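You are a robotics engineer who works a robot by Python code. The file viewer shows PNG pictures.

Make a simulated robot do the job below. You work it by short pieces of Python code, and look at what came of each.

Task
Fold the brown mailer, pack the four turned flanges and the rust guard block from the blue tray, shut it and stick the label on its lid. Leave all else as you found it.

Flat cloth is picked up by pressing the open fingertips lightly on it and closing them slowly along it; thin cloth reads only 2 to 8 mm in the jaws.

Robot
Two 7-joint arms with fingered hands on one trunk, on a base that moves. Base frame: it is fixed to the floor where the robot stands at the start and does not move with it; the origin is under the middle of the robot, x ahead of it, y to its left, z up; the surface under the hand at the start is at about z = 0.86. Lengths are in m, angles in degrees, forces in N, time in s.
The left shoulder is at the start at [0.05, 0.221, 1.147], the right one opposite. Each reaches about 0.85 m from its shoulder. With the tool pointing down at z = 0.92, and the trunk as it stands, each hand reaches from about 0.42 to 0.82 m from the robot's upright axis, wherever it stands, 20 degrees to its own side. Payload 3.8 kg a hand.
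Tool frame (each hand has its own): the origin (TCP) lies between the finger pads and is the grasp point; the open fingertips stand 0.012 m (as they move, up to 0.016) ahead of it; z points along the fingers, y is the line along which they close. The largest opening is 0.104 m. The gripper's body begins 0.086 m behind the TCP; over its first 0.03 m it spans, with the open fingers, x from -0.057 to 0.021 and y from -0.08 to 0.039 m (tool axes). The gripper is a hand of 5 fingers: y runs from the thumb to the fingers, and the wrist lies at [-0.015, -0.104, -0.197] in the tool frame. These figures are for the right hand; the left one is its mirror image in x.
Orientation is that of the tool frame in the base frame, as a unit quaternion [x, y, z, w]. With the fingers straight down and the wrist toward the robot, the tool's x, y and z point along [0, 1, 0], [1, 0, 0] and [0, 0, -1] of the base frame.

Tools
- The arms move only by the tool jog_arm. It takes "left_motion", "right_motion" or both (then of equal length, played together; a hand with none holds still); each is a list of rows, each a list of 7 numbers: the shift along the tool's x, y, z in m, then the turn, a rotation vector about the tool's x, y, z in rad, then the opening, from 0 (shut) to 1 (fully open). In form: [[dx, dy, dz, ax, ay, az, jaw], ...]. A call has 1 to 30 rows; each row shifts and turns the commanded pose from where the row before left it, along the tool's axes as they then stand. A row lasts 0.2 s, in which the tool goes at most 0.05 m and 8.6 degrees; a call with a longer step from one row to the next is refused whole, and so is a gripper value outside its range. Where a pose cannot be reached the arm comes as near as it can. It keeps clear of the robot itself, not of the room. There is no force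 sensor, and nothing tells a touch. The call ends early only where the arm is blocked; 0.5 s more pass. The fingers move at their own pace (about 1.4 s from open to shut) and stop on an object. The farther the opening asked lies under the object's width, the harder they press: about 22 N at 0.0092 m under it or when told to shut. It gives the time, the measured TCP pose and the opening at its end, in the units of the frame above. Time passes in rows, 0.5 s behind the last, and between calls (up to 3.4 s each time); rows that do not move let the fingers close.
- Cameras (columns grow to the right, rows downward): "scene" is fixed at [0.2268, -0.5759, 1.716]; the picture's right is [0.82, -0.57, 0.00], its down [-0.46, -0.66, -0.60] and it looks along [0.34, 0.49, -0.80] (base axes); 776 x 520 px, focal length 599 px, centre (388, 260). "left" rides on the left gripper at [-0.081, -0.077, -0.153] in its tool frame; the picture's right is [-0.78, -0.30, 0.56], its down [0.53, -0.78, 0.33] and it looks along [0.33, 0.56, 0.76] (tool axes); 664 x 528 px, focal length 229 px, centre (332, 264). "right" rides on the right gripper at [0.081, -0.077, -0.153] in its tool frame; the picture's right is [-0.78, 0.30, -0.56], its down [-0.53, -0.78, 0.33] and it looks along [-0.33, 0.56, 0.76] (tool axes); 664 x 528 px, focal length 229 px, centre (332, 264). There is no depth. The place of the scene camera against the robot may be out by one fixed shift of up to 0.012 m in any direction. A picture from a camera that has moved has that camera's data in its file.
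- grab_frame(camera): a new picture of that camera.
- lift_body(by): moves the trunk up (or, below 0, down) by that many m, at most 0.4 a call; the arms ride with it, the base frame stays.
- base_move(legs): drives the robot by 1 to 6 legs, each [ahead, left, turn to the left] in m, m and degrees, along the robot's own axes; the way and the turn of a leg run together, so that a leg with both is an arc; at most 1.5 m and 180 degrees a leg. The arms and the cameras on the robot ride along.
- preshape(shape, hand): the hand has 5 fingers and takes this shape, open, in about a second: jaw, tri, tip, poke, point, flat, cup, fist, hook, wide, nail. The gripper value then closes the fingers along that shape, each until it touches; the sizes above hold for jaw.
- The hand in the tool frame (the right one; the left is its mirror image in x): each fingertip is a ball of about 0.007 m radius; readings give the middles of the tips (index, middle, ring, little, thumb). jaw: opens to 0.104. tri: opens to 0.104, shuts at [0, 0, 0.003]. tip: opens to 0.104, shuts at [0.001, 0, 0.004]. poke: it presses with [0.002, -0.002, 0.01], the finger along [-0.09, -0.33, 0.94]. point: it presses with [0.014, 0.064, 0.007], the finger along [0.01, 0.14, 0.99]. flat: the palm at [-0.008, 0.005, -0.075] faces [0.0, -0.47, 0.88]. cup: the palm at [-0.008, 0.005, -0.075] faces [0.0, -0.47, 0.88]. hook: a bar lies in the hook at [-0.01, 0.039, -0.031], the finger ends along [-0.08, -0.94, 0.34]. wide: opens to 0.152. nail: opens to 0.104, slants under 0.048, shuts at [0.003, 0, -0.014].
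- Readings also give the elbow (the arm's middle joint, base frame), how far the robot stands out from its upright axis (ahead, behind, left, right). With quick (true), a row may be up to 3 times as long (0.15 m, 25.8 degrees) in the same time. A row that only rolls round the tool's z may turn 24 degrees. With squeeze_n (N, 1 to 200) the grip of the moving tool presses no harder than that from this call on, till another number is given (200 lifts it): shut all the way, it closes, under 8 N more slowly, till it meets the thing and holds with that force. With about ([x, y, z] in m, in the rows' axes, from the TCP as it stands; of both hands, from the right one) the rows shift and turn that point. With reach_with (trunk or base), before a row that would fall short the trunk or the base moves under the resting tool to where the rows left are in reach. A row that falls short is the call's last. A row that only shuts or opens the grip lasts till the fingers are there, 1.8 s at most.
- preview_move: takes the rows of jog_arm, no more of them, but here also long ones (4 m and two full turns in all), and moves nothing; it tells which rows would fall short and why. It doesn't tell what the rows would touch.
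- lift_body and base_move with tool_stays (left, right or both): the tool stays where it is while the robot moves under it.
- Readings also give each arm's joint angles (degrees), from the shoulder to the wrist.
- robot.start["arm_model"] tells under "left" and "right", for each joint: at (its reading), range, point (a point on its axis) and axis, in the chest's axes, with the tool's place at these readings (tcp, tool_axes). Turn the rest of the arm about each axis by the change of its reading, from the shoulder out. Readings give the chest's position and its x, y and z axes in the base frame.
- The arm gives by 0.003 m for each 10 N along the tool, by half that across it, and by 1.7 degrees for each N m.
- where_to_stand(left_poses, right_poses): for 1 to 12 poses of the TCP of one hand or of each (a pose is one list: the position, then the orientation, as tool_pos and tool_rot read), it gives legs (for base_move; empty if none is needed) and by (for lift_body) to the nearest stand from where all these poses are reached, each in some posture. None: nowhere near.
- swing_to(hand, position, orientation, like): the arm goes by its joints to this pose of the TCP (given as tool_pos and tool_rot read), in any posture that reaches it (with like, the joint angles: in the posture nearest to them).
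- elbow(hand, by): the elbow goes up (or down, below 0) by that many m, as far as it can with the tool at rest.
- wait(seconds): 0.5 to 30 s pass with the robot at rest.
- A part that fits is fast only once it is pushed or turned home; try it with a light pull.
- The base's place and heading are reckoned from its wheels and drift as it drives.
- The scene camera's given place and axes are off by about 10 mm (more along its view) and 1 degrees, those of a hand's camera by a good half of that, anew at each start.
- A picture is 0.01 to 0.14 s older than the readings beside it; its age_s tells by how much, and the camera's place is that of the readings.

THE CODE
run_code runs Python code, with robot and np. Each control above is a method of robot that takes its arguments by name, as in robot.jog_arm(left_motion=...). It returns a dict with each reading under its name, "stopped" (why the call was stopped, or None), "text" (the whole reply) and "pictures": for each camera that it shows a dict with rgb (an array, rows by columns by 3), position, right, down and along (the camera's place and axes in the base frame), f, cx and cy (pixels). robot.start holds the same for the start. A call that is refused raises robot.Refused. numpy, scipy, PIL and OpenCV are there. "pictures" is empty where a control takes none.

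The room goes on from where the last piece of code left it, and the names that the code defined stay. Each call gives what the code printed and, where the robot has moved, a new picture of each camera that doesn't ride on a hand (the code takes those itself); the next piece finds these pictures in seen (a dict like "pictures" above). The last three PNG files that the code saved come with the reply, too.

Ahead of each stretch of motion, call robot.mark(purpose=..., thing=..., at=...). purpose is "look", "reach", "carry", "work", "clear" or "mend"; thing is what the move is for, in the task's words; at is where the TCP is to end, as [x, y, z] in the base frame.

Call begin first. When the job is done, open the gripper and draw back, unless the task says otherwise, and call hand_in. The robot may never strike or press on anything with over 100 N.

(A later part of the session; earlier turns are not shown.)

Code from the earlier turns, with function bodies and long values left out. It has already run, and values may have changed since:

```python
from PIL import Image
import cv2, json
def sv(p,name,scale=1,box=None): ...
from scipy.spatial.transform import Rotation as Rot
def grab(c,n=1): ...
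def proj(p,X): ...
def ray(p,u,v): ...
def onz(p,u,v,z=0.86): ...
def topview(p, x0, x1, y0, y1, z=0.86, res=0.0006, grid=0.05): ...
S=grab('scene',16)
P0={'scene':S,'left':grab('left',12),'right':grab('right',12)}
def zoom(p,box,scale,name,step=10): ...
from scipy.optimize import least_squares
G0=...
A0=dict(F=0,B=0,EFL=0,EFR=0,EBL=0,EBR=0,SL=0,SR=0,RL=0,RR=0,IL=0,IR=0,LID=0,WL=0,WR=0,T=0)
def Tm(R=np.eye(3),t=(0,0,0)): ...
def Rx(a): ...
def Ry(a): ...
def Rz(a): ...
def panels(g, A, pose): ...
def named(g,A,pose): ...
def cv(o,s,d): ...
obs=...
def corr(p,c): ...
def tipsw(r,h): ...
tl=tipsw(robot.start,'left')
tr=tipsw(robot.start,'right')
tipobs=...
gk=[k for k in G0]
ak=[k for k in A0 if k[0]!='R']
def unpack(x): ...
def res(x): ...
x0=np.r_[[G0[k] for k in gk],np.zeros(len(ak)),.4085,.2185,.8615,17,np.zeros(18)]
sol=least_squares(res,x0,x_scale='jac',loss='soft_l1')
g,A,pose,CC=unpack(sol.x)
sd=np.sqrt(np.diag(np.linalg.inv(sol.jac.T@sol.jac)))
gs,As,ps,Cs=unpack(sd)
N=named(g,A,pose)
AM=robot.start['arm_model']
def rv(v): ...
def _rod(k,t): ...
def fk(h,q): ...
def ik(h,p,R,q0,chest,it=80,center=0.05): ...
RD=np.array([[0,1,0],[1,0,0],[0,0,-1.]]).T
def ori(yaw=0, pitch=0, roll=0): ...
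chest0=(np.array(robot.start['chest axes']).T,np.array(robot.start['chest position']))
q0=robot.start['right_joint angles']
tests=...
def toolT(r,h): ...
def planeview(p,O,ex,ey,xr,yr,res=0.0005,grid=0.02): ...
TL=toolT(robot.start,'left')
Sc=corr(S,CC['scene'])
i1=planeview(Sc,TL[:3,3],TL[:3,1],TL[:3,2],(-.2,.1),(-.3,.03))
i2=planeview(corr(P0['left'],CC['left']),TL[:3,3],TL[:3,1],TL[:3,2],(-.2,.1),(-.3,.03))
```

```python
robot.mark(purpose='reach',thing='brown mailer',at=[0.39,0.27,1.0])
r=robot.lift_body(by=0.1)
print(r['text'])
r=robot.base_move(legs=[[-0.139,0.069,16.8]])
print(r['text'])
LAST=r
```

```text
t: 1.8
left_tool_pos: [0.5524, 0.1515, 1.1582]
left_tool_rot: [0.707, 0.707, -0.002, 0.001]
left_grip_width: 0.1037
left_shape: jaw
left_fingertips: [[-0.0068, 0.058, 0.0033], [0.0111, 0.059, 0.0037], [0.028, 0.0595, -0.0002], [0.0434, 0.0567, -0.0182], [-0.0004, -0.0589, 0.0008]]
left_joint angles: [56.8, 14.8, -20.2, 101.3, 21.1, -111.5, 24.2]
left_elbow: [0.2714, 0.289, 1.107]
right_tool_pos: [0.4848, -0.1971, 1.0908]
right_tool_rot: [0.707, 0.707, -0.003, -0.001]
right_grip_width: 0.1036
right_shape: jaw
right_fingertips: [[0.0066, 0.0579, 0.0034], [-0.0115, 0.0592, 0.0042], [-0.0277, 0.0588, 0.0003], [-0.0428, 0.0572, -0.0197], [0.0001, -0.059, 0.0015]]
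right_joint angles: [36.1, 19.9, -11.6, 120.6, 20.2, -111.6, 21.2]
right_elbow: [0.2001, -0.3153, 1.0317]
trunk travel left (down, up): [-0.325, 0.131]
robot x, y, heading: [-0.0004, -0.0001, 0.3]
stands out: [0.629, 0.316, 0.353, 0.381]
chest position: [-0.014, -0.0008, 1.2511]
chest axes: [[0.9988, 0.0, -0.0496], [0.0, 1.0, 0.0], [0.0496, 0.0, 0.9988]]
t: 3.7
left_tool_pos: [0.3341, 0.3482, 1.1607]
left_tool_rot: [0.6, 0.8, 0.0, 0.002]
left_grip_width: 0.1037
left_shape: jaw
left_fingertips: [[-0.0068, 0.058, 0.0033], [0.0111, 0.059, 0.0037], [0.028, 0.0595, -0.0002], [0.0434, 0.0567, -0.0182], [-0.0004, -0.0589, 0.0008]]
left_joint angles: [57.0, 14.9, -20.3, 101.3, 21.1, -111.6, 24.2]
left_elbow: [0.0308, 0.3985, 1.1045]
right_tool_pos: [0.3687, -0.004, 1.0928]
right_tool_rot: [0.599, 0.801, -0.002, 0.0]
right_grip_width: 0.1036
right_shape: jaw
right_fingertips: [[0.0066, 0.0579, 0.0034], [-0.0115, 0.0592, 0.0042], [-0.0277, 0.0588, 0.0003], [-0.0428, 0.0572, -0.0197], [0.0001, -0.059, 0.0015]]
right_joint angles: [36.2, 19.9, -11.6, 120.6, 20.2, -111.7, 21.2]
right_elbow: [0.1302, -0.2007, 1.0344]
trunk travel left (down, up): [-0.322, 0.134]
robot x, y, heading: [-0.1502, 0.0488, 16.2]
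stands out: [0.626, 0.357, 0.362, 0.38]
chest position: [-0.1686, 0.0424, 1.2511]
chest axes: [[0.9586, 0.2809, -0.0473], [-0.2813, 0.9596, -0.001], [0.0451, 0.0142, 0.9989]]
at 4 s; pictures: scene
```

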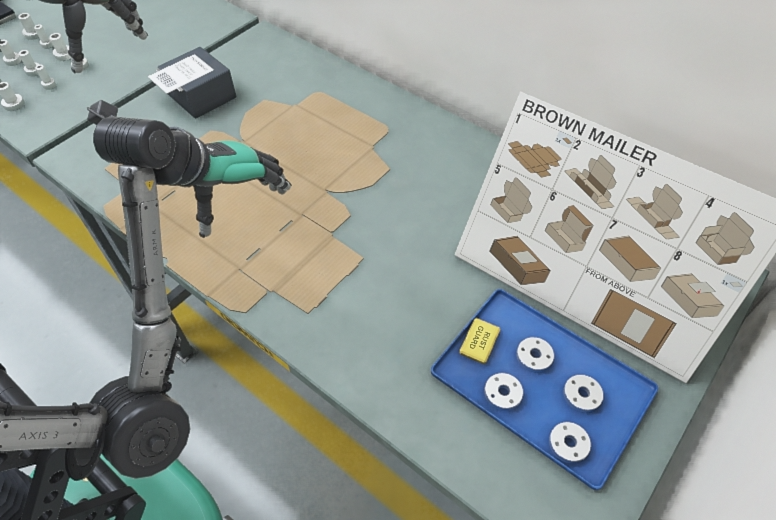

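```python
def outlines(g):
    O={}
    O['base']=[(-g['D2'],-g['W2']),(g['D2'],-g['W2']),(g['D2'],g['W2']),(-g['D2'],g['W2'])]
    O['F']=[(0,-g['We']),(-g['Hf'],-g['We']),(-g['Hf'],g['We']),(0,g['We'])]
    O['B']=[(0,-g['We']),(g['Hb'],-g['We']),(g['Hb'],g['We']),(0,g['We'])]
    O['LID']=[(0,-g['Wl']),(g['Ll'],-g['Wl']),(g['Ll'],g['Wl']),(0,g['Wl'])]
    w=.108;L=g['Lt']+.001
    O['T']=[(0,-w),(L-.012,-w),(L-.004,-w+.004),(L,-w+.012),(L,w-.012),(L-.004,w-.004),(L-.012,w),(0,w)]
    for n,s in (('L',1),('R',-1)):
        for e,sg in (('EF',-1),('EB',1)):
            O[e+n]=[(sg*a,s*b) for a,b in [(.002,0),(.002,g['Le']-.005),(g['e1'],g['Le']),(g['ec'],g['Le']),(g['et'],g['el']),(g['etr'],0)]]
        O['S'+n]=[(a,s*b) for a,b in [(-g['Ds'],0),(-g['Ds'],g['Hs']),(g['Ds'],g['Hs']),(g['Ds'],0)]]
        O['R'+n]=[(a,s*b) for a,b in [(-.076,0),(-.076,g['Wr']),(.076,g['Wr']),(.076,0)]]
        O['I'+n]=[(a,s*b) for a,b in [(-.076,0),(-g['Di'],g['Hi']),(g['Di'],g['Hi']),(.076,0)]]
        O['W'+n]=[(a,s*b) for a,b in [(.003,0),(.008,.016),(.018,.031),(.031,.044),(.048,.056),(g['w2'],g['Lw']),(g['w1'],g['Lw']),(.148,0)]]
    return O
def polys(A,pose):
    T=panels(g,A,pose); return {k:np.array([(T[k]@np.array([a,b,0,1]))[:3] for a,b in o]) for k,o in outlines(g).items()}
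def handcaps(h,w):
    # capsules in the tool frame (m) for the jaw shape at opening w
    f=w/.104; yt=w/2+.007; C=[]
    for nm,x0,x1,dz,zz in (('index',.012,.006,0,0),('middle',-.009,-.011,0,0),('ring',-.028,-.028,-.003,0),('little',-.047,-.043,-.02,-.008)):
        M=np.array([x0,.027,-.076+zz]); Pp=np.array([(x0+x1)/2,.028+.022*f,-.031+dz*.7]); Dd=np.array([x1,.016+.04*f,-.009+dz]); Tt=np.array([x1,yt,.0035+dz])
        C+=[(nm+'1',M,Pp,.0095),(nm+'2',Pp,Dd,.0085),(nm+'3',Dd,Tt,.007)]
    y=-yt; b=np.array([0,-.025,-.085]); bu=np.array([0,-.025+.25*(y+.025),-.054]); ip=np.array([0,-.025+.8*(y+.025),-.015]); tt=np.array([0,y,.002])
    C+=[('thumb0',b,bu,.016),('thumb1',bu,ip,.0105),('thumb3',ip,tt,.007)]
    for x in (.008,-.016,-.042): C.append(('palm',np.array([x*.6-.006,-.045,-.119]),np.array([x,.02,-.08]),.016))
    C.append(('flange',np.array([-.015,-.066,-.147]),np.array([-.015,-.085,-.172]),.034))
    C.append(('j6',np.array([-.015,-.104,-.197]),np.array([-.015,-.104,-.1971]),.046))
    C.append(('cam',np.array([.083,-.08,-.158]),np.array([.085,-.084,-.163]),.022))
    C.append(('bracket',np.array([.083,-.08,-.158]),np.array([.01,-.075,-.16]),.01))
    m=np.array([-1,1,1]) if h=='left' else np.ones(3)
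    return [(n,a*m,b*m,r) for n,a,b,r in C]
def worldcaps(h,p,R,w,elbow=None):
    C=[(n,p+R@a,p+R@b,r) for n,a,b,r in handcaps(h,w)]
    if elbow is not None:
        wr=[c for c in C if c[0]=='j6'][0][1]; C.append(('fore',wr,np.asarray(elbow),.03)); C.append(('elbow',np.asarray(elbow),np.asarray(elbow)+1e-4,.06))
    return C
def overlay(p,PL=None,caps=None,box=None,scale=2,pts=None,only=None):
    rgb=p['rgb']; box=box or (0,0,rgb.shape[1],rgb.shape[0])
    im=Image.fromarray(rgb).crop(box); a=np.array(im.resize((int(im.width*scale),int(im.height*scale)),Image.BICUBIC))
    def px(X): return ((proj(p,X)-box[:2])*scale-0.5)
    def seg(X,Y,col):
        S_=np.linspace(X,Y,12); ok=((S_-p['position'])@p['along'])>0.02; u=px(S_)
        for i in range(11):
            if ok[i] and ok[i+1] and np.abs(u[i:i+2]).max()<2e4: cv2.line(a,tuple((u[i]*16).astype(int)),tuple((u[i+1]*16).astype(int)),col,1,cv2.LINE_AA,4)
    for k,V in (PL or {}).items():
        if only and k not in only: continue
        for i in range(len(V)): seg(V[i],V[(i+1)%len(V)],(255,0,0))
    for n,X,Y,r in (caps or []):
        seg(X,Y,(0,0,255))
        for Z in (X,Y):
            z=(Z-p['position'])@p['along']
            if z>0.03: cv2.circle(a,tuple(px(Z).astype(int)),int(r*p['f']/z*scale),(0,80,255),1,cv2.LINE_AA)
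    for X in (pts if pts is not None else []): cv2.drawMarker(a,tuple(px(np.asarray(X)).astype(int)),(255,255,0),cv2.MARKER_CROSS,9,1)
    return a
def cur(h,r=None):
    r=r or LAST; return np.array(r[h+'_tool_pos']),Rot.from_quat(r[h+'_tool_rot']).as_matrix(),r[h+'_grip_width']
P1={c:grab(c,6) for c in ['scene','left','right']}
pose0=pose.copy(); Aflat=dict(A0)
PL=polys(Aflat,pose)
caps=worldcaps('right',*cur('right'),LAST['right_elbow'])+worldcaps('left',*cur('left'))
sv(overlay(corr(P1['scene'],CC['scene']),PL,caps,(0,0,420,340),3),'a.png')
sv(overlay(corr(P1['left'],CC['left']),PL,None,None,2),'b.png')
sv(overlay(corr(P1['right'],CC['right']),PL,None,None,2),'c.png')
```

```text
at 4 s; pictures: a.png, b.png, c.png
```

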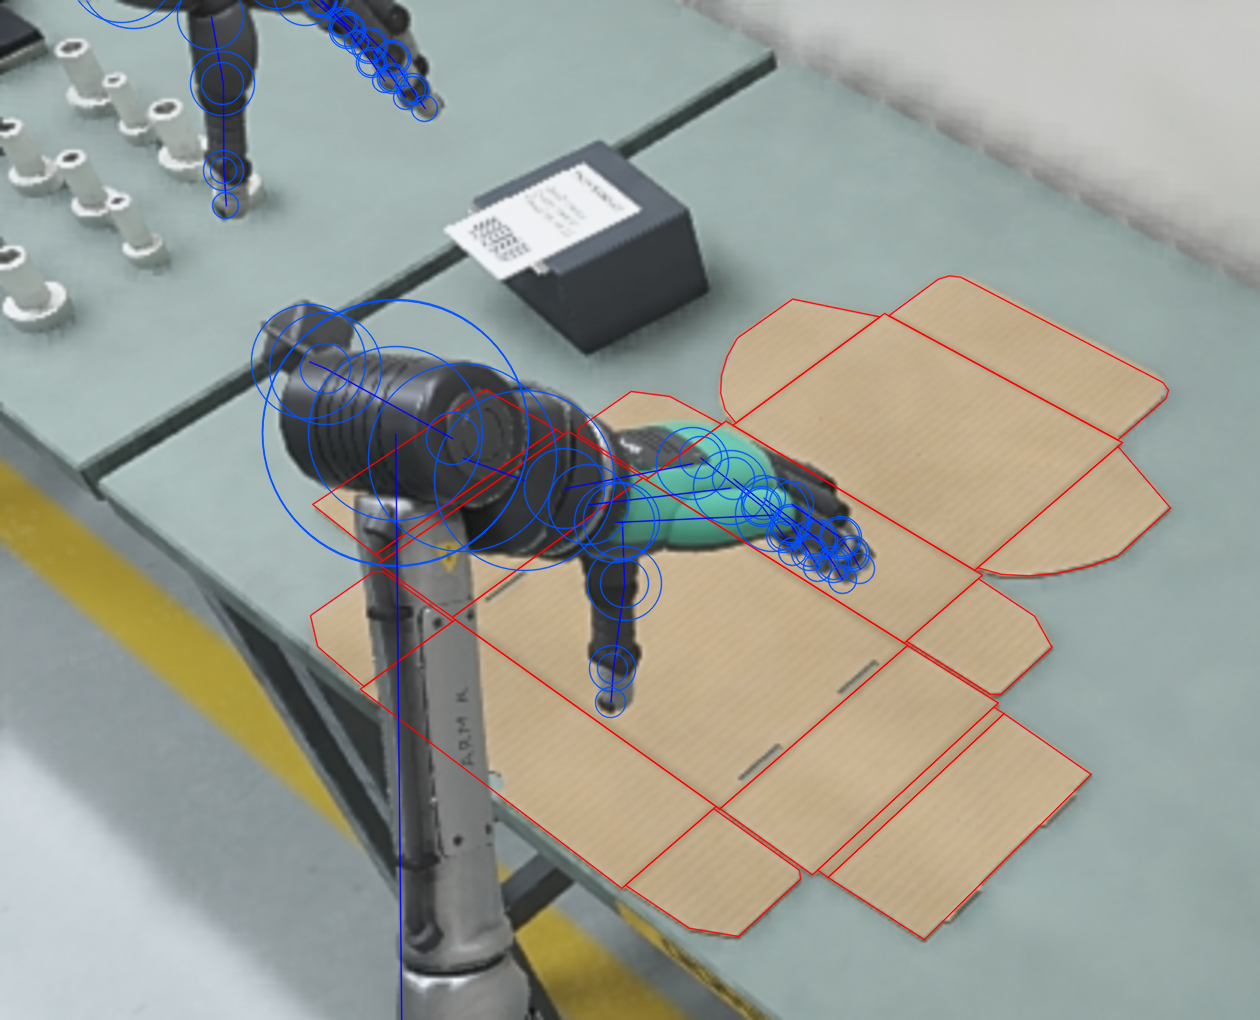

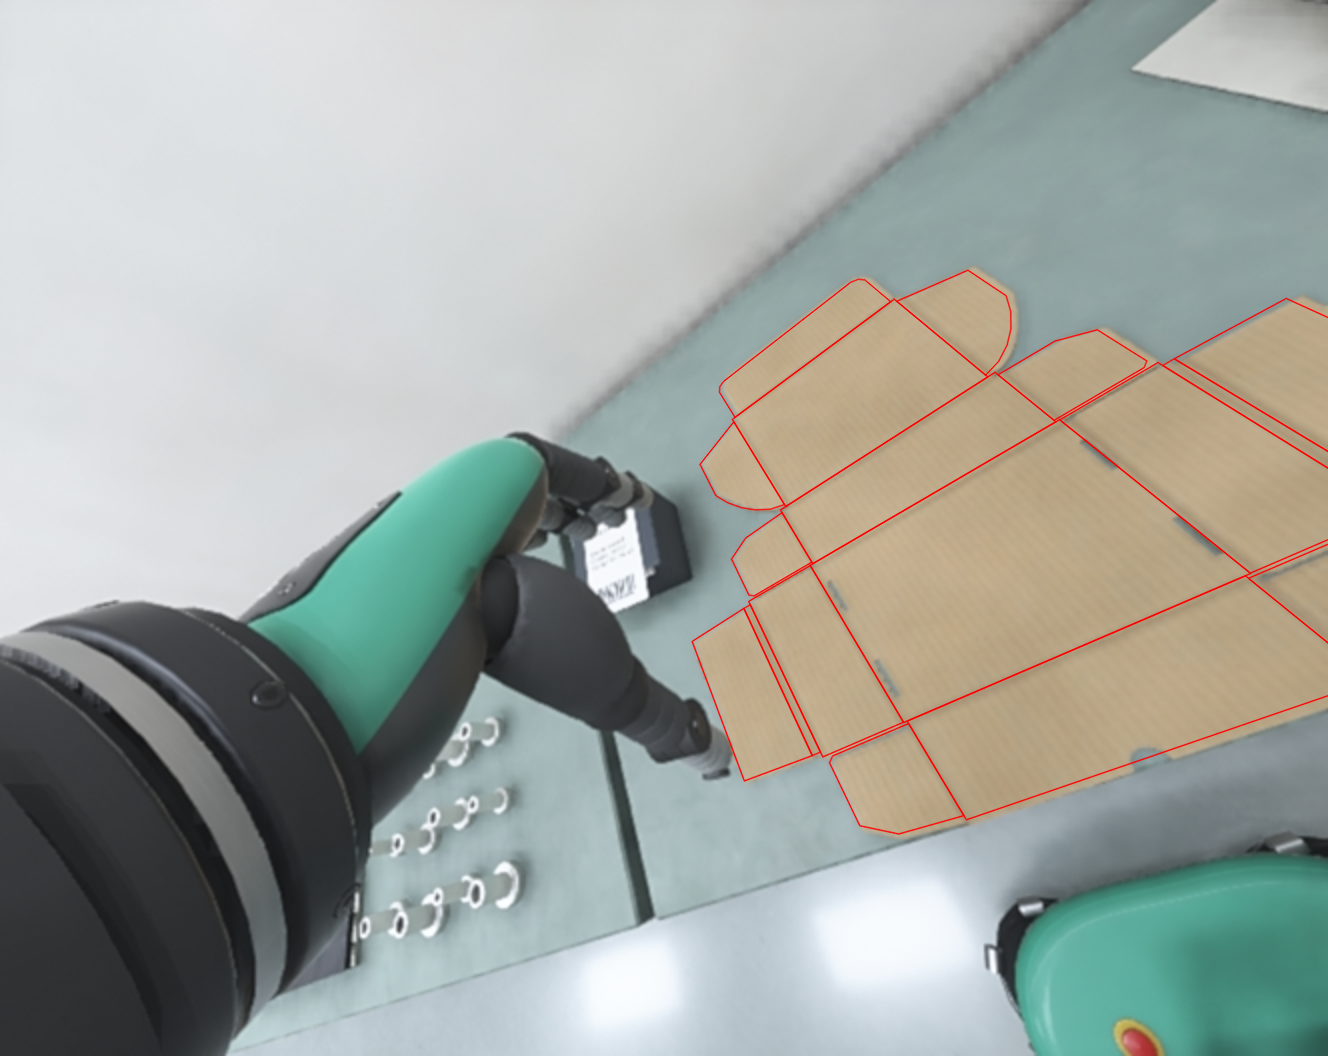

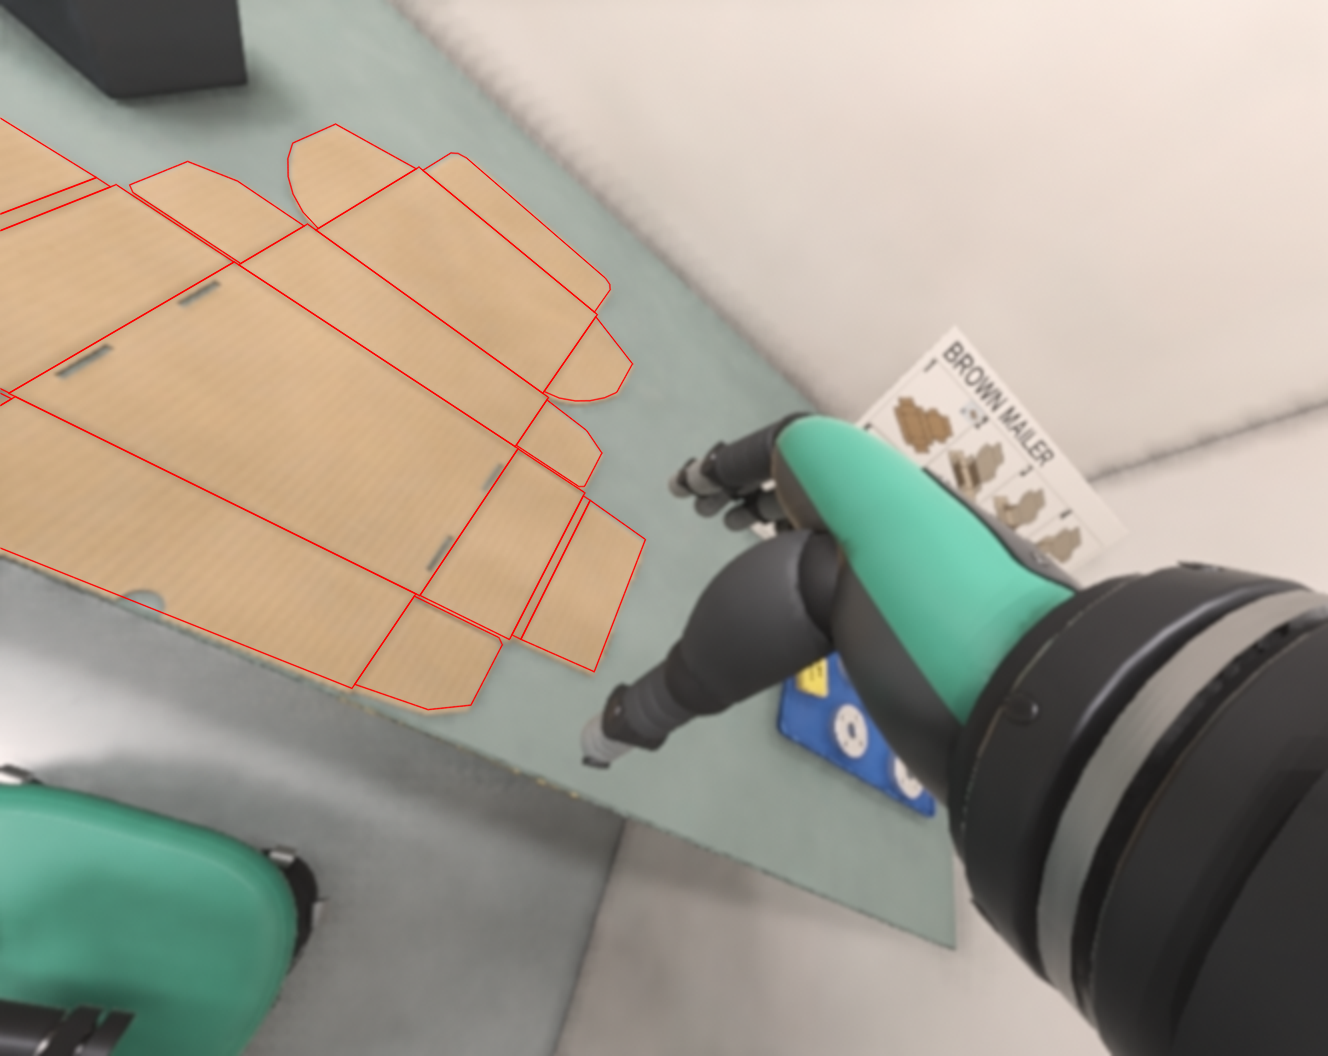

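```python
from scipy.ndimage import map_coordinates
def brown(p):
    a=p['rgb'].astype(float); return (a[...,0]-0.5*a[...,1]-0.5*a[...,2])/(a.mean(-1)+10)
def contour_edges(g):
    O=outlines(g); E=[]
    def add(k,idx):
        for i in idx:
            a=np.array(O[k][i]);b=np.array(O[k][(i+1)%len(O[k])]); n=max(1,int(np.linalg.norm(b-a)/.012))
            for t in (np.arange(n)+1)/(n+1): E.append((k,i,t))
    add('F',[1]); add('T',[0,3,6])
    for n in 'LR':
        add('EF'+n,[2,3,4]); add('EB'+n,[2,3,4]); add('I'+n,[0,2]); add('W'+n,[5,6])
        E+= [('I'+n,1,t) for t in (.04,.42,.5,.58,.96)]
    return [e for e in E if not(e[0]=='F' and abs(e[2]-.5)<.08)]
def edgepts(gg,A,pose,E):
    T=panels(gg,A,pose); O=outlines(gg); X=[];D=[];Nn=[]
    for k,i,t in E:
        a=np.array(O[k][i]);b=np.array(O[k][(i+1)%len(O[k])]); c=np.mean(O[k],0)
        x=a+(b-a)*t; d=(b-a)/np.linalg.norm(b-a); n=np.array([d[1],-d[0]]); n*=np.sign(n@(x-c))
        X.append((T[k]@np.r_[x,0,1])[:3]); D.append(T[k][:3,:2]@d); Nn.append(T[k][:3,:2]@n)
    return np.array(X),np.array(D),np.array(Nn)
def measure_edges(p,X,D,Nn,rng=9):
    Bm=brown(p); Lm=p['rgb'].astype(float).mean(-1); u=proj(p,X); d=proj(p,X+D*.002)-u; d/=np.linalg.norm(d,axis=1)[:,None]; n=np.c_[d[:,1],-d[:,0]]
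    n*=np.sign(np.sum(n*(proj(p,X+Nn*.002)-u),1))[:,None]; out=[]; s=np.arange(-rng,rng+.01,.25)
    for j in range(len(X)):
        if (X[j]-p['position'])@p['along']<.03: continue
        q=u[j]+s[:,None]*n[j]-0.5
        if q.min()<1 or q[:,0].max()>Bm.shape[1]-2 or q[:,1].max()>Bm.shape[0]-2: continue
        v=map_coordinates(Bm,[q[:,1],q[:,0]],order=1); L=map_coordinates(Lm,[q[:,1],q[:,0]],order=1)
        hi,lo=v[:6].mean(),v[-6:].mean()
        if hi-lo<.15 or L[-6:].mean()<110 or L[:6].mean()<110: continue
        k=np.where((v[:-1]>(hi+lo)/2)&(v[1:]<=(hi+lo)/2))[0]
        if len(k)!=1: continue
        k=k[0]; ss=s[k]+.25*(v[k]-(hi+lo)/2)/(v[k]-v[k+1]); out.append((j,u[j]+ss*n[j],n[j]))
    return out
def odo(p,o):
    q=dict(p); R=Rz(o[2]); c=np.array([-0.15,0.05,0])
    q['position']=R@(p['position']-c)+c+[o[0],o[1],0]
    for k in ('right','down','along'): q[k]=R@p[k]
    return q
E=contour_edges(g); X,D,Nn=edgepts(g,Aflat,pose,E)
views=[('scene',P0['scene'],0),('left',P0['left'],0),('right',P0['right'],0),('scene',P1['scene'],0),('left',P1['left'],1),('right',P1['right'],1)]
MS=[measure_edges(corr(p,CC[c]),X,D,Nn) for c,p,m in views]; print([len(m) for m in MS])
tl1=tipsw(LAST,'left'); tr1=tipsw(LAST,'right')
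tip1=[(tl1[4],(228/3,204/3)),(tl1[0],(429/3,107/3)),(tr1[4],(614/3,699/3))]
obs1={'left':cv((0,0),2,dict(slot1L=(830,581),slot2L=(844,609),slot3L=(878,661),slot4L=(896,695),slot1R=(1083,441),slot2R=(1114,466),slot3R=(1178,518),slot4R=(1218,551))),
      'right':cv((0,0),2,dict(slot1L=(218,284),slot2L=(180,303),slot3L=(111,347),slot4L=(57,375),slot1R=(502,465),slot2R=(485,490),slot3R=(451,537),slot4R=(429,570)))}
def res2(x):
    gg=dict(zip(gk,x[:len(gk)])); r=x[len(gk):]; pose=r[:4]; C=dict(scene=r[4:10],left=r[10:16],right=r[16:22]); od=r[22:25]; bias=r[25:28]; jit=r[28:].reshape(4,3)
    N=named(gg,Aflat,pose); X,_,_=edgepts(gg,Aflat,pose,E); o=[]; k=0; cams=[]
    for (c,p,m),ms in zip(views,MS):
        cc=C[c].copy()
        if c!='scene': cc[3:]+=jit[k]; k+=1
        q=corr(p,cc); q=odo(q,od) if m else q; cams.append(q)
        u=proj(q,X[[j for j,_,_ in ms]]); o+=list((np.sum((u-np.array([a for _,a,_ in ms]))*np.array([n for _,_,n in ms]),1)+bias[['scene','left','right'].index(c)])/0.6)
    for c,q in zip(['scene','left','right'],cams[:3]):
        for kk,uv in obs[c].items(): o+=list((proj(q,N[kk])-uv)/0.6)
        s=1 if c=='scene' else .55
        o+=list(C[c][:3]/(.007*s))+list(C[c][3:]/(.6*s))
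    for c,q in zip(['left','right'],cams[4:]):
        for kk,uv in obs1[c].items(): o+=list((proj(q,N[kk])-uv)/0.6)
    for c,Xt,uv in tipobs: o+=list((proj(corr(P0[c],C[c]),Xt)-uv)/(0.8 if c=='scene' else 2))
    for Xt,uv in tip1: o+=list((proj(cams[0],odo(dict(position=Xt,right=Xt,down=Xt,along=Xt),od)['position'])-uv)/.8)
    o+=[(gg[k]-G0[k])/.004 for k in gk]+[(pose[2]-.8615)/.005]+list(od/[.005,.005,.7])+list(bias/.5)+list(jit.ravel()/.08)
    return np.array(o)
x0=np.r_[[g[k] for k in gk],pose,CC['scene'],CC['left'],CC['right'],np.zeros(18)]
sol=least_squares(res2,x0,x_scale='jac',loss='soft_l1'); x=sol.x; sd=np.sqrt(np.diag(np.linalg.inv(sol.jac.T@sol.jac)))
g=dict(zip(gk,x[:len(gk)])); r=x[len(gk):]; pose=r[:4].copy(); CC=dict(scene=r[4:10],left=r[10:16],right=r[16:22]); od=r[22:25]
np.set_printoptions(suppress=True,precision=4,linewidth=160)
print({k:float(round(v*1000,1)) for k,v in g.items()}); print(pose,sd[len(gk):len(gk)+4]); print(CC); print(od,r[25:],np.sqrt(np.mean(sol.fun**2)))
```

```text
[75, 56, 33, 87, 101, 99]
{'D2': 80.7, 'W2': 123.2, 'Hf': 73.6, 'Hb': 74.4, 'We': 119.6, 'Le': 75.6, 'e0': 2.0, 'e1': 5.7, 'ec': 55.3, 'el': 50.0, 'et': 68.3, 'etr': 71.4, 'Hs': 75.3, 'Ds': 80.2, 'Wr': 10.7, 'Hi': 69.2, 'Di': 73.6, 'Ll': 153.7, 'Wl': 112.7, 'Lw': 65.6, 'w1': 124.1, 'w2': 67.4, 'w0': 147.0, 'Lt': 68.6, 'Wt': 101.5, 'sb': 117.1, 's0': 26.1, 's1': 57.8}
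[ 0.4018  0.217   0.8604 17.5031] [0.0009 0.0013 0.0014 0.1456]
{'scene': array([ 0.0068,  0.0049, -0.0023,  0.0742, -0.3384, -0.065 ]), 'left': array([-0.0012,  0.0019, -0.0036, -0.3525,  0.1142, -0.4519]), 'right': array([ 0.0004,  0.0058, -0.0015,  0.1254,  0.1467, -0.3956])}
[ 0.002  -0.0007  0.2664] [ 0.2081  0.2564  0.2338 -0.0268  0.1189  0.0175 -0.0013  0.0364  0.0146  0.0225 -0.1189 -0.0391  0.0131 -0.0411 -0.0243] 0.563871712773233
at 4 s; pictures: none, as the robot has not moved
```

```python
from scipy.spatial.transform import Slerp
def unodo(p,o):
    q=dict(p); R=Rz(o[2]).T; c=np.array([-0.15,0.05,0])
    q['position']=R@(p['position']-c-[o[0],o[1],0])+c
    for k in ('right','down','along'): q[k]=R@p[k]
    return q
SCAM=unodo(corr(S,CC['scene']),od); SCAM.pop('rgb')
pose=np.r_[unodo(dict(position=pose[:3],right=pose[:3],down=pose[:3],along=pose[:3]),od)['position'],pose[3]-od[2]]
pose0=pose.copy(); ZT=pose[2]-0.0015
def cam(c,n=3):
    p=grab(c,n)
    if c=='scene': q=dict(SCAM); q['rgb']=p['rgb']; return q
    return corr(p,CC[c])
def B(a,b,z,ps=None):
    ps=pose if ps is None else ps; return ps[:3]+Rz(ps[3])@np.array([a,b,z],float)
def toB(X,ps=None):
    ps=pose if ps is None else ps; return (np.asarray(X)-ps[:3])@Rz(ps[3])
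def OB(yaw=0,pitch=0,roll=0): return Rz(pose[3])@ori(yaw,pitch,roll)
def tip(h,name,w):
    yt=w/2+.007; v=dict(thumb=(0,-yt,.002),index=(.006,yt,.0035),middle=(-.011,yt,.004),ring=(-.028,yt,0),tcp=(0,0,0))[name]
    return np.array(v)*([-1,1,1] if h=='left' else 1)
def at(h,name,X,R,w): return (np.asarray(X)-R@tip(h,name,w),R,w)
CMD={h:cur(h)[:2]+(0.104,) for h in ('left','right')}
def lerp(k0,k1,t):
    R=k0[1]@rv(Rot.from_matrix(k0[1].T@k1[1]).as_rotvec()*t); return (k0[0]+(k1[0]-k0[0])*t,R,k0[2]+(k1[2]-k0[2])*t)
def cost(k0,k1,v,wd): return max(np.linalg.norm(k1[0]-k0[0])/v,np.degrees(Rot.from_matrix(k0[1].T@k1[1]).magnitude())/wd,abs(k1[2]-k0[2])/.016)
def path(k0,keys,v=.035,wd=7.5,n=None,smooth=0):
    # evenly timed rows through the keys; smooth>0 rounds the corners
    ks=[k0]+list(keys)
    for _ in range(smooth):
        o=[ks[0]]
        for i in range(len(ks)-1):
            if i>0: o.append(lerp(ks[i],ks[i+1],.25))
            if i<len(ks)-2: o.append(lerp(ks[i],ks[i+1],.75))
        ks=o+[ks[-1]]
    c=np.r_[0,np.cumsum([cost(a,b,v,wd)+1e-9 for a,b in zip(ks[:-1],ks[1:])])]; n=n or max(1,int(np.ceil(c[-1]))); out=[]
    for s in np.linspace(0,c[-1],n+1)[1:]:
        i=min(np.searchsorted(c,s,side='left')-1,len(ks)-2); out.append(lerp(ks[i],ks[i+1],(s-c[i])/(c[i+1]-c[i])))
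    return out
def rows(k0,ks):
    o=[]
    for k in ks:
        o.append([float(x) for x in np.r_[k0[1].T@(k[0]-k0[0]),Rot.from_matrix(k0[1].T@k[1]).as_rotvec(),np.clip(k[2]/.104,0,1)]]); k0=k
    return o
def pad(L,R):
    n=max(len(L or []),len(R or []))
    f=lambda K:(K+[K[-1]]*(n-len(K))) if K else None
    return f(L),f(R),n
def preview(L=None,R=None):
    L,R,n=pad(L,R); st=max(1,int(np.ceil(n/30))); idx=list(range(n-1,-1,-st))[::-1]; kw={}
    if L: kw['left_motion']=rows(CMD['left'],[L[i] for i in idx])
    if R: kw['right_motion']=rows(CMD['right'],[R[i] for i in idx])
    t=robot.preview_move(**kw)['text']; print('preview(%d rows):'%n,'\n'.join(l for l in t.split('\n') if 'fingertips at' not in l))
def report(r=None):
    r=r or LAST
    for h in ('left','right'):
        p,R,w=cur(h,r); e=(p-CMD[h][0])@Rz(pose[3]); er=np.degrees(Rot.from_matrix(R@CMD[h][1].T).as_rotvec())@Rz(pose[3])
        print(h,'tcp',(toB(p)*1000).round(1),'err',(e*1000).round(1),'rot',er.round(1),'w',w,'q',np.round(r[h+'_joint angles']).astype(int))
    print('t',r['t'],'stopped',r['stopped'],'chest z',r['chest position'][2])
def go(L=None,R=None,quiet=False,**kw):
    global LAST
    L,R,n=pad(L,R); m=int(np.ceil(n/30)); sz=int(np.ceil(n/m))
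    for i in range(0,n,sz):
        a=dict(kw)
        if L: a['left_motion']=rows(CMD['left'],L[i:i+sz])
        if R: a['right_motion']=rows(CMD['right'],R[i:i+sz])
        LAST=robot.jog_arm(**a)
        if L: CMD['left']=L[i:i+sz][-1]
        if R: CMD['right']=R[i:i+sz][-1]
        extra=[l for l in LAST['text'].split('\n') if not any(l.startswith(s) for s in ('t:','left_','right_','trunk travel','robot x','stands out','chest '))]
        if extra: print('NOTE',extra)
        if LAST['stopped']: break
    if not quiet: report()
    return LAST
def sync(h):
    p,R,w=cur(h); CMD[h]=(p,R,CMD[h][2])
_hc=handcaps
def handcaps(h,w):
    C=_hc(h,w); o=[]
    for n,a,b,r in C:
        d={'middle':.011,'ring':.009,'little':.005}.get(n[:-1],0); dv=np.array([0,d,-d*.5])
        if n[-1]=='1' and d: b=b+dv
        if n[-1]=='2' and d: a=a+dv; b=b+dv*.3
        if n[-1]=='3' and d: a=a+dv*.3
        if n=='cam': a=a+[0,.004,0]; b=b+[0,.004,0]; r=.026
        o.append((n,a,b,r))
    return o
def spheres(C):
    X=[];r=[];nm=[]
    for n,a,b,rr in C:
        k=max(1,int(np.linalg.norm(b-a)/(rr*.5)))
        for t in np.linspace(0,1,k+1): X.append(a+(b-a)*t); r.append(rr); nm.append(n)
    return np.array(X),np.array(r),nm
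def dpoly(X,V):
    n=np.cross(V[1]-V[0],V[2]-V[1]); n/=np.linalg.norm(n); Ed=np.roll(V,-1,0)-V; d=X[:,None]-V[None]
    ins=(np.einsum('pvk,k->pv',np.cross(Ed[None],d),n)>=0).all(1)
    t=np.clip((d*Ed).sum(-1)/(Ed*Ed).sum(-1),0,1); de=np.linalg.norm(d-t[...,None]*Ed,axis=-1).min(1)
    return np.where(ins,np.abs(d[:,0]@n),de)
def dtable(X):
    Y=toB(X,pose0); da=(-0.154+0.016*Y[:,1])-Y[:,0]; dz=X[:,2]-ZT
    return np.where(da>0,np.hypot(da,np.maximum(dz,0)),dz)
def chest(r=None):
    r=r or LAST; return np.array(r['chest axes']).T,np.array(r['chest position'])
def clear(h,k,A=None,ps=None,other=None,lim=.012,q=None,PL=None):
    C=worldcaps(h,*k); s=''
    if q is not None:
        qq,ep,er,Ps=ik(h,k[0],k[1],q,chest(),it=30); q[:]=qq; C=worldcaps(h,*k,Ps[3]); s='q%s%s '%(np.round(qq).astype(int).tolist(),' UNREACH %.0fmm %.0fdeg'%(ep*1000,er) if ep>.003 or er>1 else '')
    X,r,nm=spheres(C); out={}
    if A is not None or PL is not None:
        for pn,V in (PL or polys(A,pose if ps is None else ps)).items():
            d=dpoly(X,V)-r; j=d.argmin()
            if d[j]<lim: out[pn]=(nm[j],round(d[j]*1000))
    d=dtable(X)-r; j=d.argmin()
    if d[j]<lim: out['table']=(nm[j],round(d[j]*1000))
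    if other is not None:
        Y,r2,n2=spheres(worldcaps('left' if h=='right' else 'right',*other)); d=np.linalg.norm(X[:,None]-Y[None],axis=-1)-r[:,None]-r2[None]; i,j=np.unravel_index(d.argmin(),d.shape)
        if d[i,j]<lim+.015: out['hand']=(nm[i],n2[j],round(d[i,j]*1000))
    return s+' '.join('%s:%s'%(a,','.join(map(str,b))) for a,b in out.items())
def Ang(**kw): A=dict(Aflat); A.update(kw); return A
print(pose, 'robot',toB(np.r_[LAST['robot x, y, heading'][:2],0]))
# plan
wH=.08
kH=lambda a,z,lean=0: at('left','index',B(a-.006,.048,z+.007),Rz(pose[3])@Ry(-lean)@ori(-90),wH)
Lp=path(CMD['left'],[kH(-.01,.09),kH(-.01,.012)],smooth=2)
wF=.05; RF=OB(35,55)
def kF(th,r=.060,dx=0,b=-.06,R=None):
    t=np.radians(th); X=B(-g['D2']-r*np.cos(t)-.0085*np.sin(t)+dx,b,r*np.sin(t)-.0085*np.cos(t)); return at('right','thumb',X,RF if R is None else R,wF)
Rp=path(CMD['right'],[at('right','thumb',B(-.21,-.12,.12),OB(30,35),.07),at('right','thumb',B(-.235,-.08,-.005),RF,wF)],smooth=2)
preview(Lp,Rp)
ps1=pose.copy(); ps1[:3]=B(-.05,0,0)
pose_=pose; pose=ps1; q=np.array(LAST['right_joint angles'])
for th in (-12,0,30,60,90,115,130): print(th,clear('right',kF(th),Ang(F=max(th,0)),other=kH(-.01,0),q=q),'|',clear('left',kH(-.01,0),Ang(F=max(th,0))))
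pose=pose_
print(clear('left',kH(-.01,0),Aflat,q=np.array(LAST['left_joint angles'])))
```

```text
[ 0.4005  0.2151  0.8604 17.2367] robot [-0.5753  0.0044 -0.8604]
preview(14 rows): every row is in reach
-12 q[-14, 31, -29, 108, 14, 15, 4] F:thumb1,-8 | base:index3,0 SL:thumb3,1 table:index3,1
0 q[-15, 32, -28, 111, 15, 13, 3] F:thumb1,-8 | base:index3,0 SL:thumb3,1 table:index3,1
30 q[-16, 33, -26, 116, 16, 8, 3] F:thumb1,-6 | base:index3,0 SL:thumb3,1 table:index3,1
60 q[-13, 33, -26, 118, 17, 4, 4] F:thumb3,1 | base:index3,0 SL:thumb3,1 table:index3,1
90 q[-6, 33, -27, 116, 19, 1, 6] F:thumb3,1 | base:index3,0 SL:thumb3,1 table:index3,1
115 q[0, 33, -29, 111, 20, 1, 7] F:thumb3,1 | base:index3,0 SL:thumb3,1 table:index3,1
130 q[3, 33, -31, 108, 20, 3, 7] F:thumb3,1 | base:index3,0 F:index1,4 EFL:thumb0,11 SL:thumb3,1 table:index3,1
q[52, 14, -33, 51, 68, -82, -76] base:index3,0 SL:thumb3,1 table:index3,1
at 4 s; pictures: scene
```

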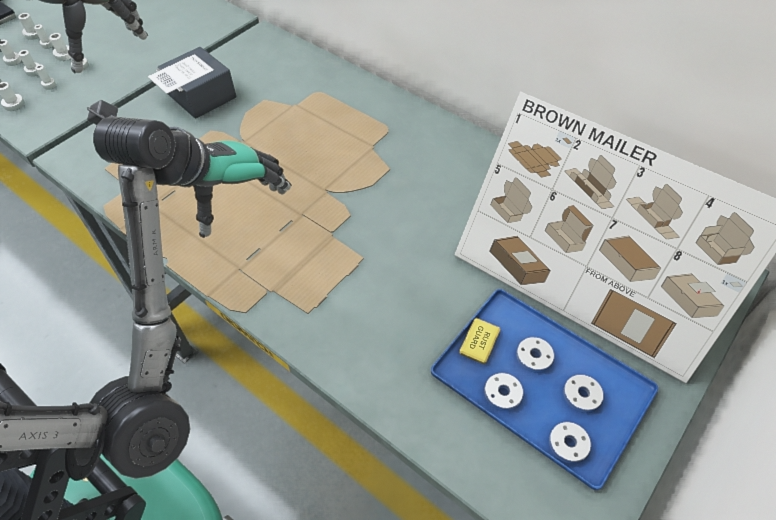

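```python
RF=OB(35,65)
Lp=path(CMD['left'],[kH(-.01,.09),kH(-.01,.008)],smooth=2)
Rp=path(CMD['right'],[at('right','thumb',B(-.20,-.12,.12),OB(30,40),.07),at('right','thumb',B(-.225,-.08,-.02),RF,wF)],smooth=2)
preview(Lp,Rp)
robot.mark(purpose='reach',thing='brown mailer',at=Lp[-1][0].tolist())
go(Lp,Rp)
print(LAST['left_fingertips'],LAST['right_fingertips'])
print(toB(tipsw(LAST,'left'))*1000)
def look(A=None,ps=None,cams=('scene','left','right'),box=(60,40,420,360),sc=3,only=None,caps=False,pts=None):
    global V
    V={c:cam(c) for c in cams}; PL=polys(A,pose if ps is None else ps) if A is not None else None
    cp=(worldcaps('left',*cur('left'))+worldcaps('right',*cur('right'))) if caps else None
    for c in cams: sv(overlay(V[c],PL,cp if c=='scene' else None,box if c=='scene' else None,sc if c=='scene' else 1.6,only=only,pts=pts),c+'.png')
look(Aflat)
```

```text
preview(14 rows): every row is in reach
NOTE ["left joints allow a turn about the tool's z of: [20.0, -190.0]", "right joints allow a turn about the tool's z of: [60.0, -230.0]"]
left tcp [-8.3 96.  14.7] err [ 1.7  1.  -3.8] rot [0.1 0.1 0.3] w 0.0804 q [ 50  11 -26  53  62 -86 -76]
right tcp [-211.7  -71.9    7.7] err [ 3.7  1.4 -2.1] rot [-0.  -0.  -0.2] w 0.0503 q [-18  38 -34 105  24  36  -6]
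t 7.4 stopped None chest z 1.2504
[[-0.0053, 0.0469, 0.0039], [0.0105, 0.0473, 0.004], [0.0269, 0.0477, 0.0001], [0.0428, 0.0484, -0.0147], [-0.0007, -0.0476, 0.0029]] [[0.0069, 0.0317, 0.0045], [-0.0105, 0.0321, 0.0046], [-0.0275, 0.0331, 0.0], [-0.0414, 0.0341, -0.0116], [-0.0004, -0.0331, 0.0028]]
[[-13.4469  49.1032  10.7322]
 [  2.3545  48.774   10.6049]
 [ 18.7627  48.4383  14.4765]
 [ 34.6905  47.7757  29.2482]
 [ -9.2668 143.6203  11.9401]]
at 7 s; pictures: scene, scene.png, left.png, right.png
```

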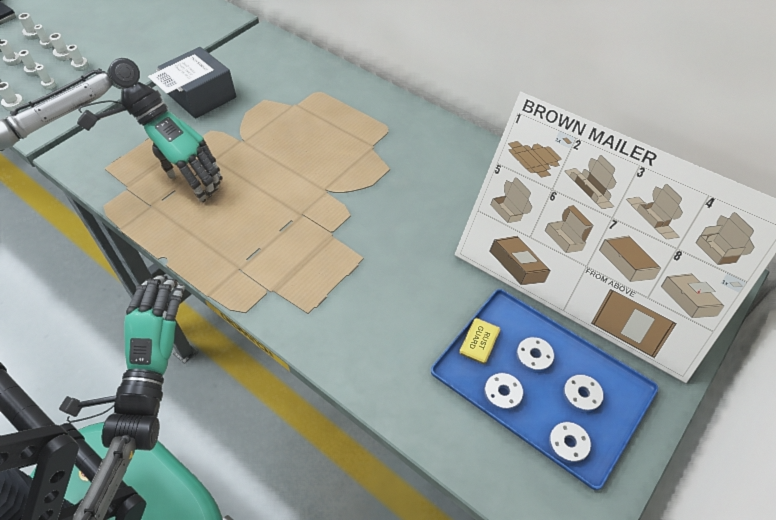

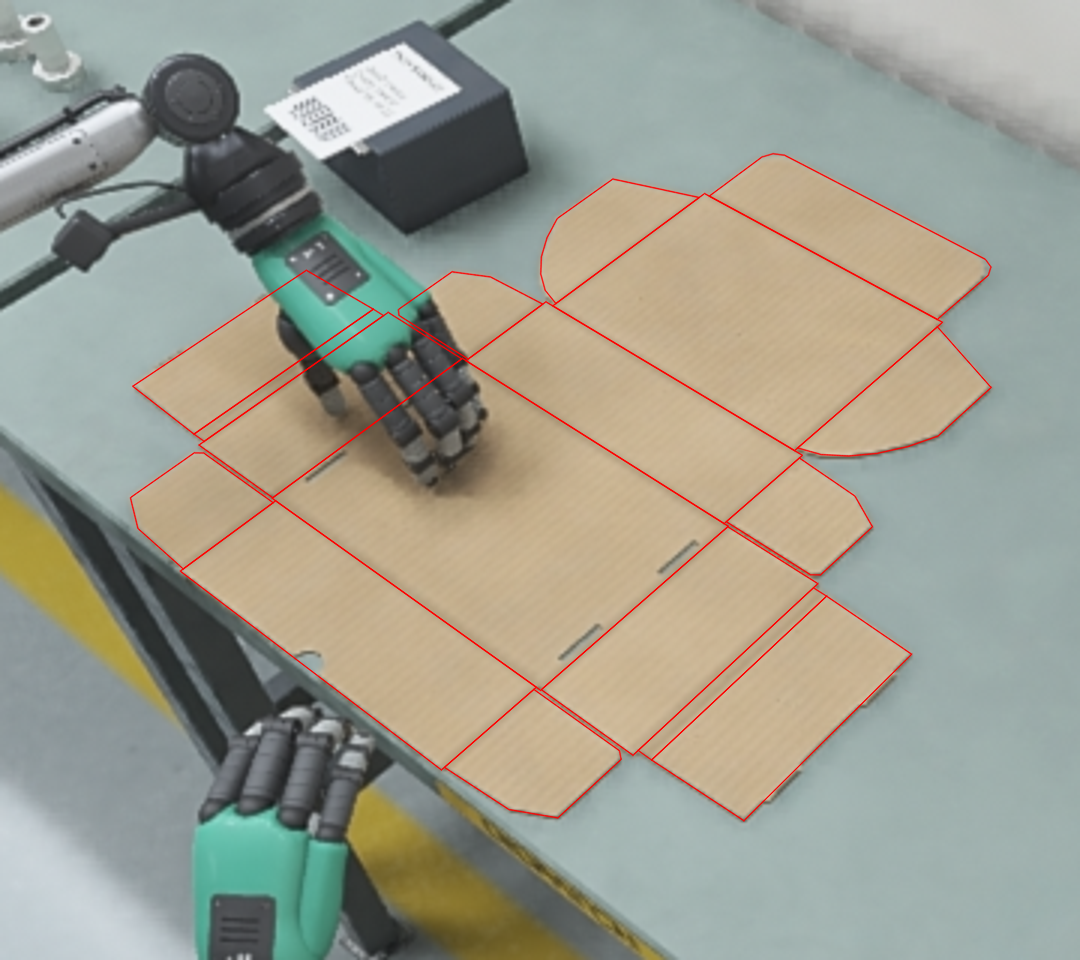

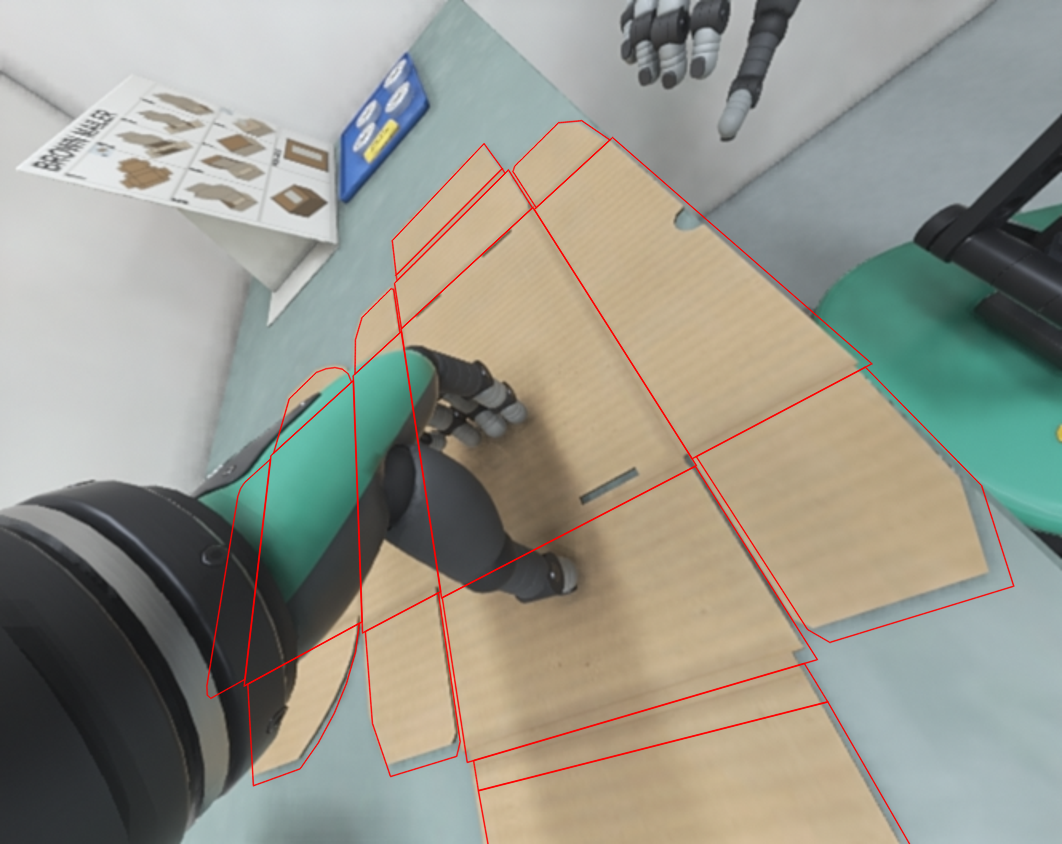

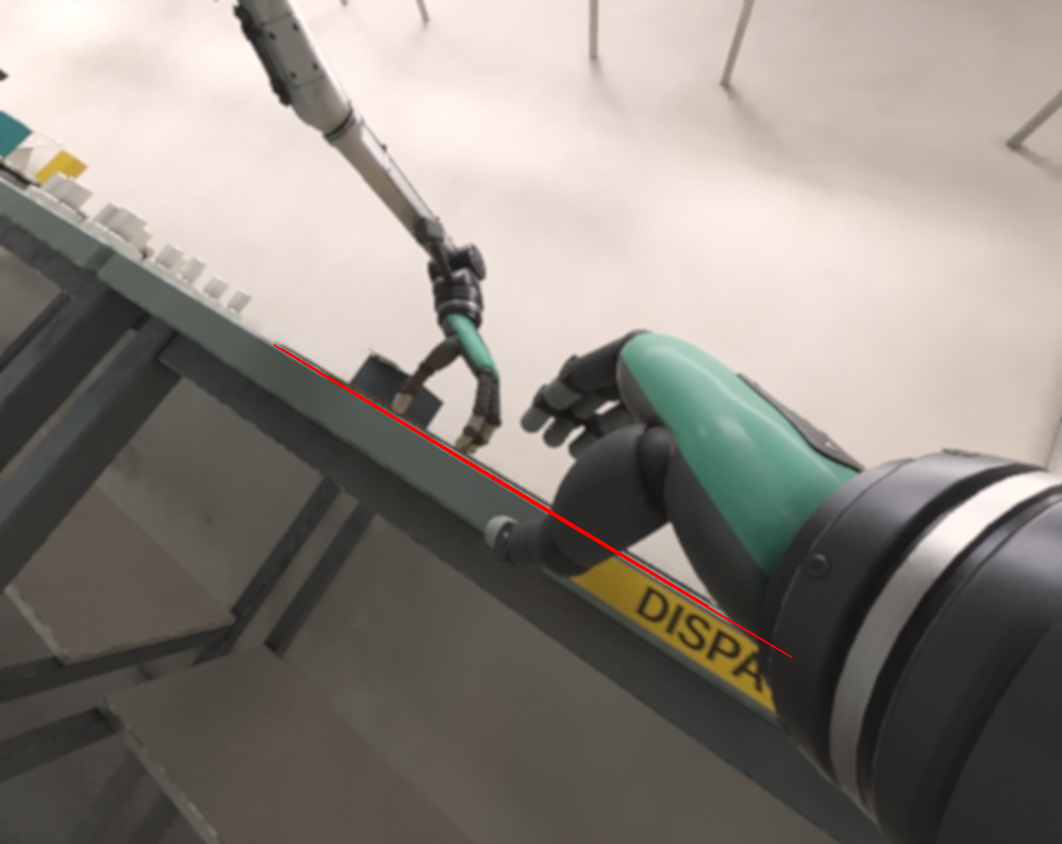

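```python
V2=dict(V); L2=LAST
sync('left'); sync('right')
def shift(k,da=0,db=0,dz=0,w=None): return (k[0]+Rz(pose[3])@np.array([da,db,dz]),k[1],k[2] if w is None else w)
robot.mark(purpose='reach',thing='brown mailer',at=shift(CMD['left'],dz=-.008)[0].tolist())
go([shift(CMD['left'],dz=-.003),shift(CMD['left'],dz=-.006)])
print(LAST['left_fingertips'])
print(toB(tipsw(LAST,'left'))*1000)
```

```text
NOTE ["left joints allow a turn about the tool's z of: [20.0, -190.0]"]
left tcp [-9.8 96.6 15.3] err [-1.5  0.6  6.6] rot [-0.4 -0.1 -0.1] w 0.0797 q [ 50  11 -26  52  62 -85 -77]
right tcp [-212.2  -71.8    7.9] err [-0.5  0.1  0.2] rot [-0.1  0.  -0.2] w 0.0503 q [-18  38 -34 105  24  36  -6]
t 8.2 stopped None chest z 1.2508
[[-0.0053, 0.0469, 0.0039], [0.0109, 0.0475, 0.0033], [0.0269, 0.0477, 0.0001], [0.0428, 0.0484, -0.0147], [-0.0007, -0.0476, 0.0029]]
[[-15.0338  49.659   11.6191]
 [  1.1679  49.1016  12.2117]
 [ 17.1703  48.954   15.4028]
 [ 33.0808  48.352   30.1958]
 [-10.6682 144.1733  12.2425]]
at 8 s; pictures: scene
```

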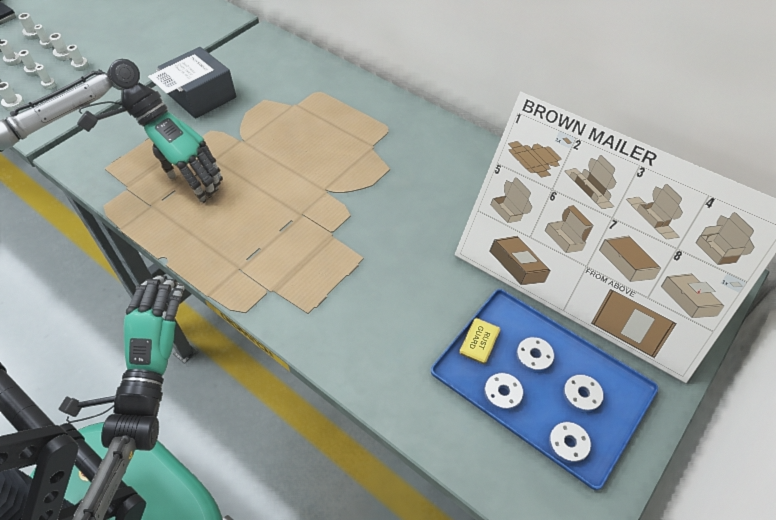

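```python
V={c:cam(c,8) for c in ('scene','left','right')}
p,R,w=cur('left')
i1=planeview(V['right'],p,R[:,1],R[:,2],(-.14,.1),(-.24,.04),res=.0003)
i2=planeview(V['left'],p,R[:,1],R[:,2],(-.1,.1),(-.24,.04),res=.0003)
sv(np.hstack([i1,i2]),'a.png')
p,R,w=cur('right')
i1=planeview(V['left'],p,R[:,1],R[:,2],(-.1,.1),(-.14,.04),res=.0003)
i2=planeview(V['right'],p,R[:,1],R[:,2],(-.1,.1),(-.14,.04),res=.0003)
sv(np.hstack([i1,i2]),'b.png')
print(toB(V['right']['position']),toB(V['left']['position']))
```

```text
[-0.3987 -0.1063 -0.0022] [-0.0898  0.1761  0.1686]
at 8 s; pictures: a.png, b.png
```

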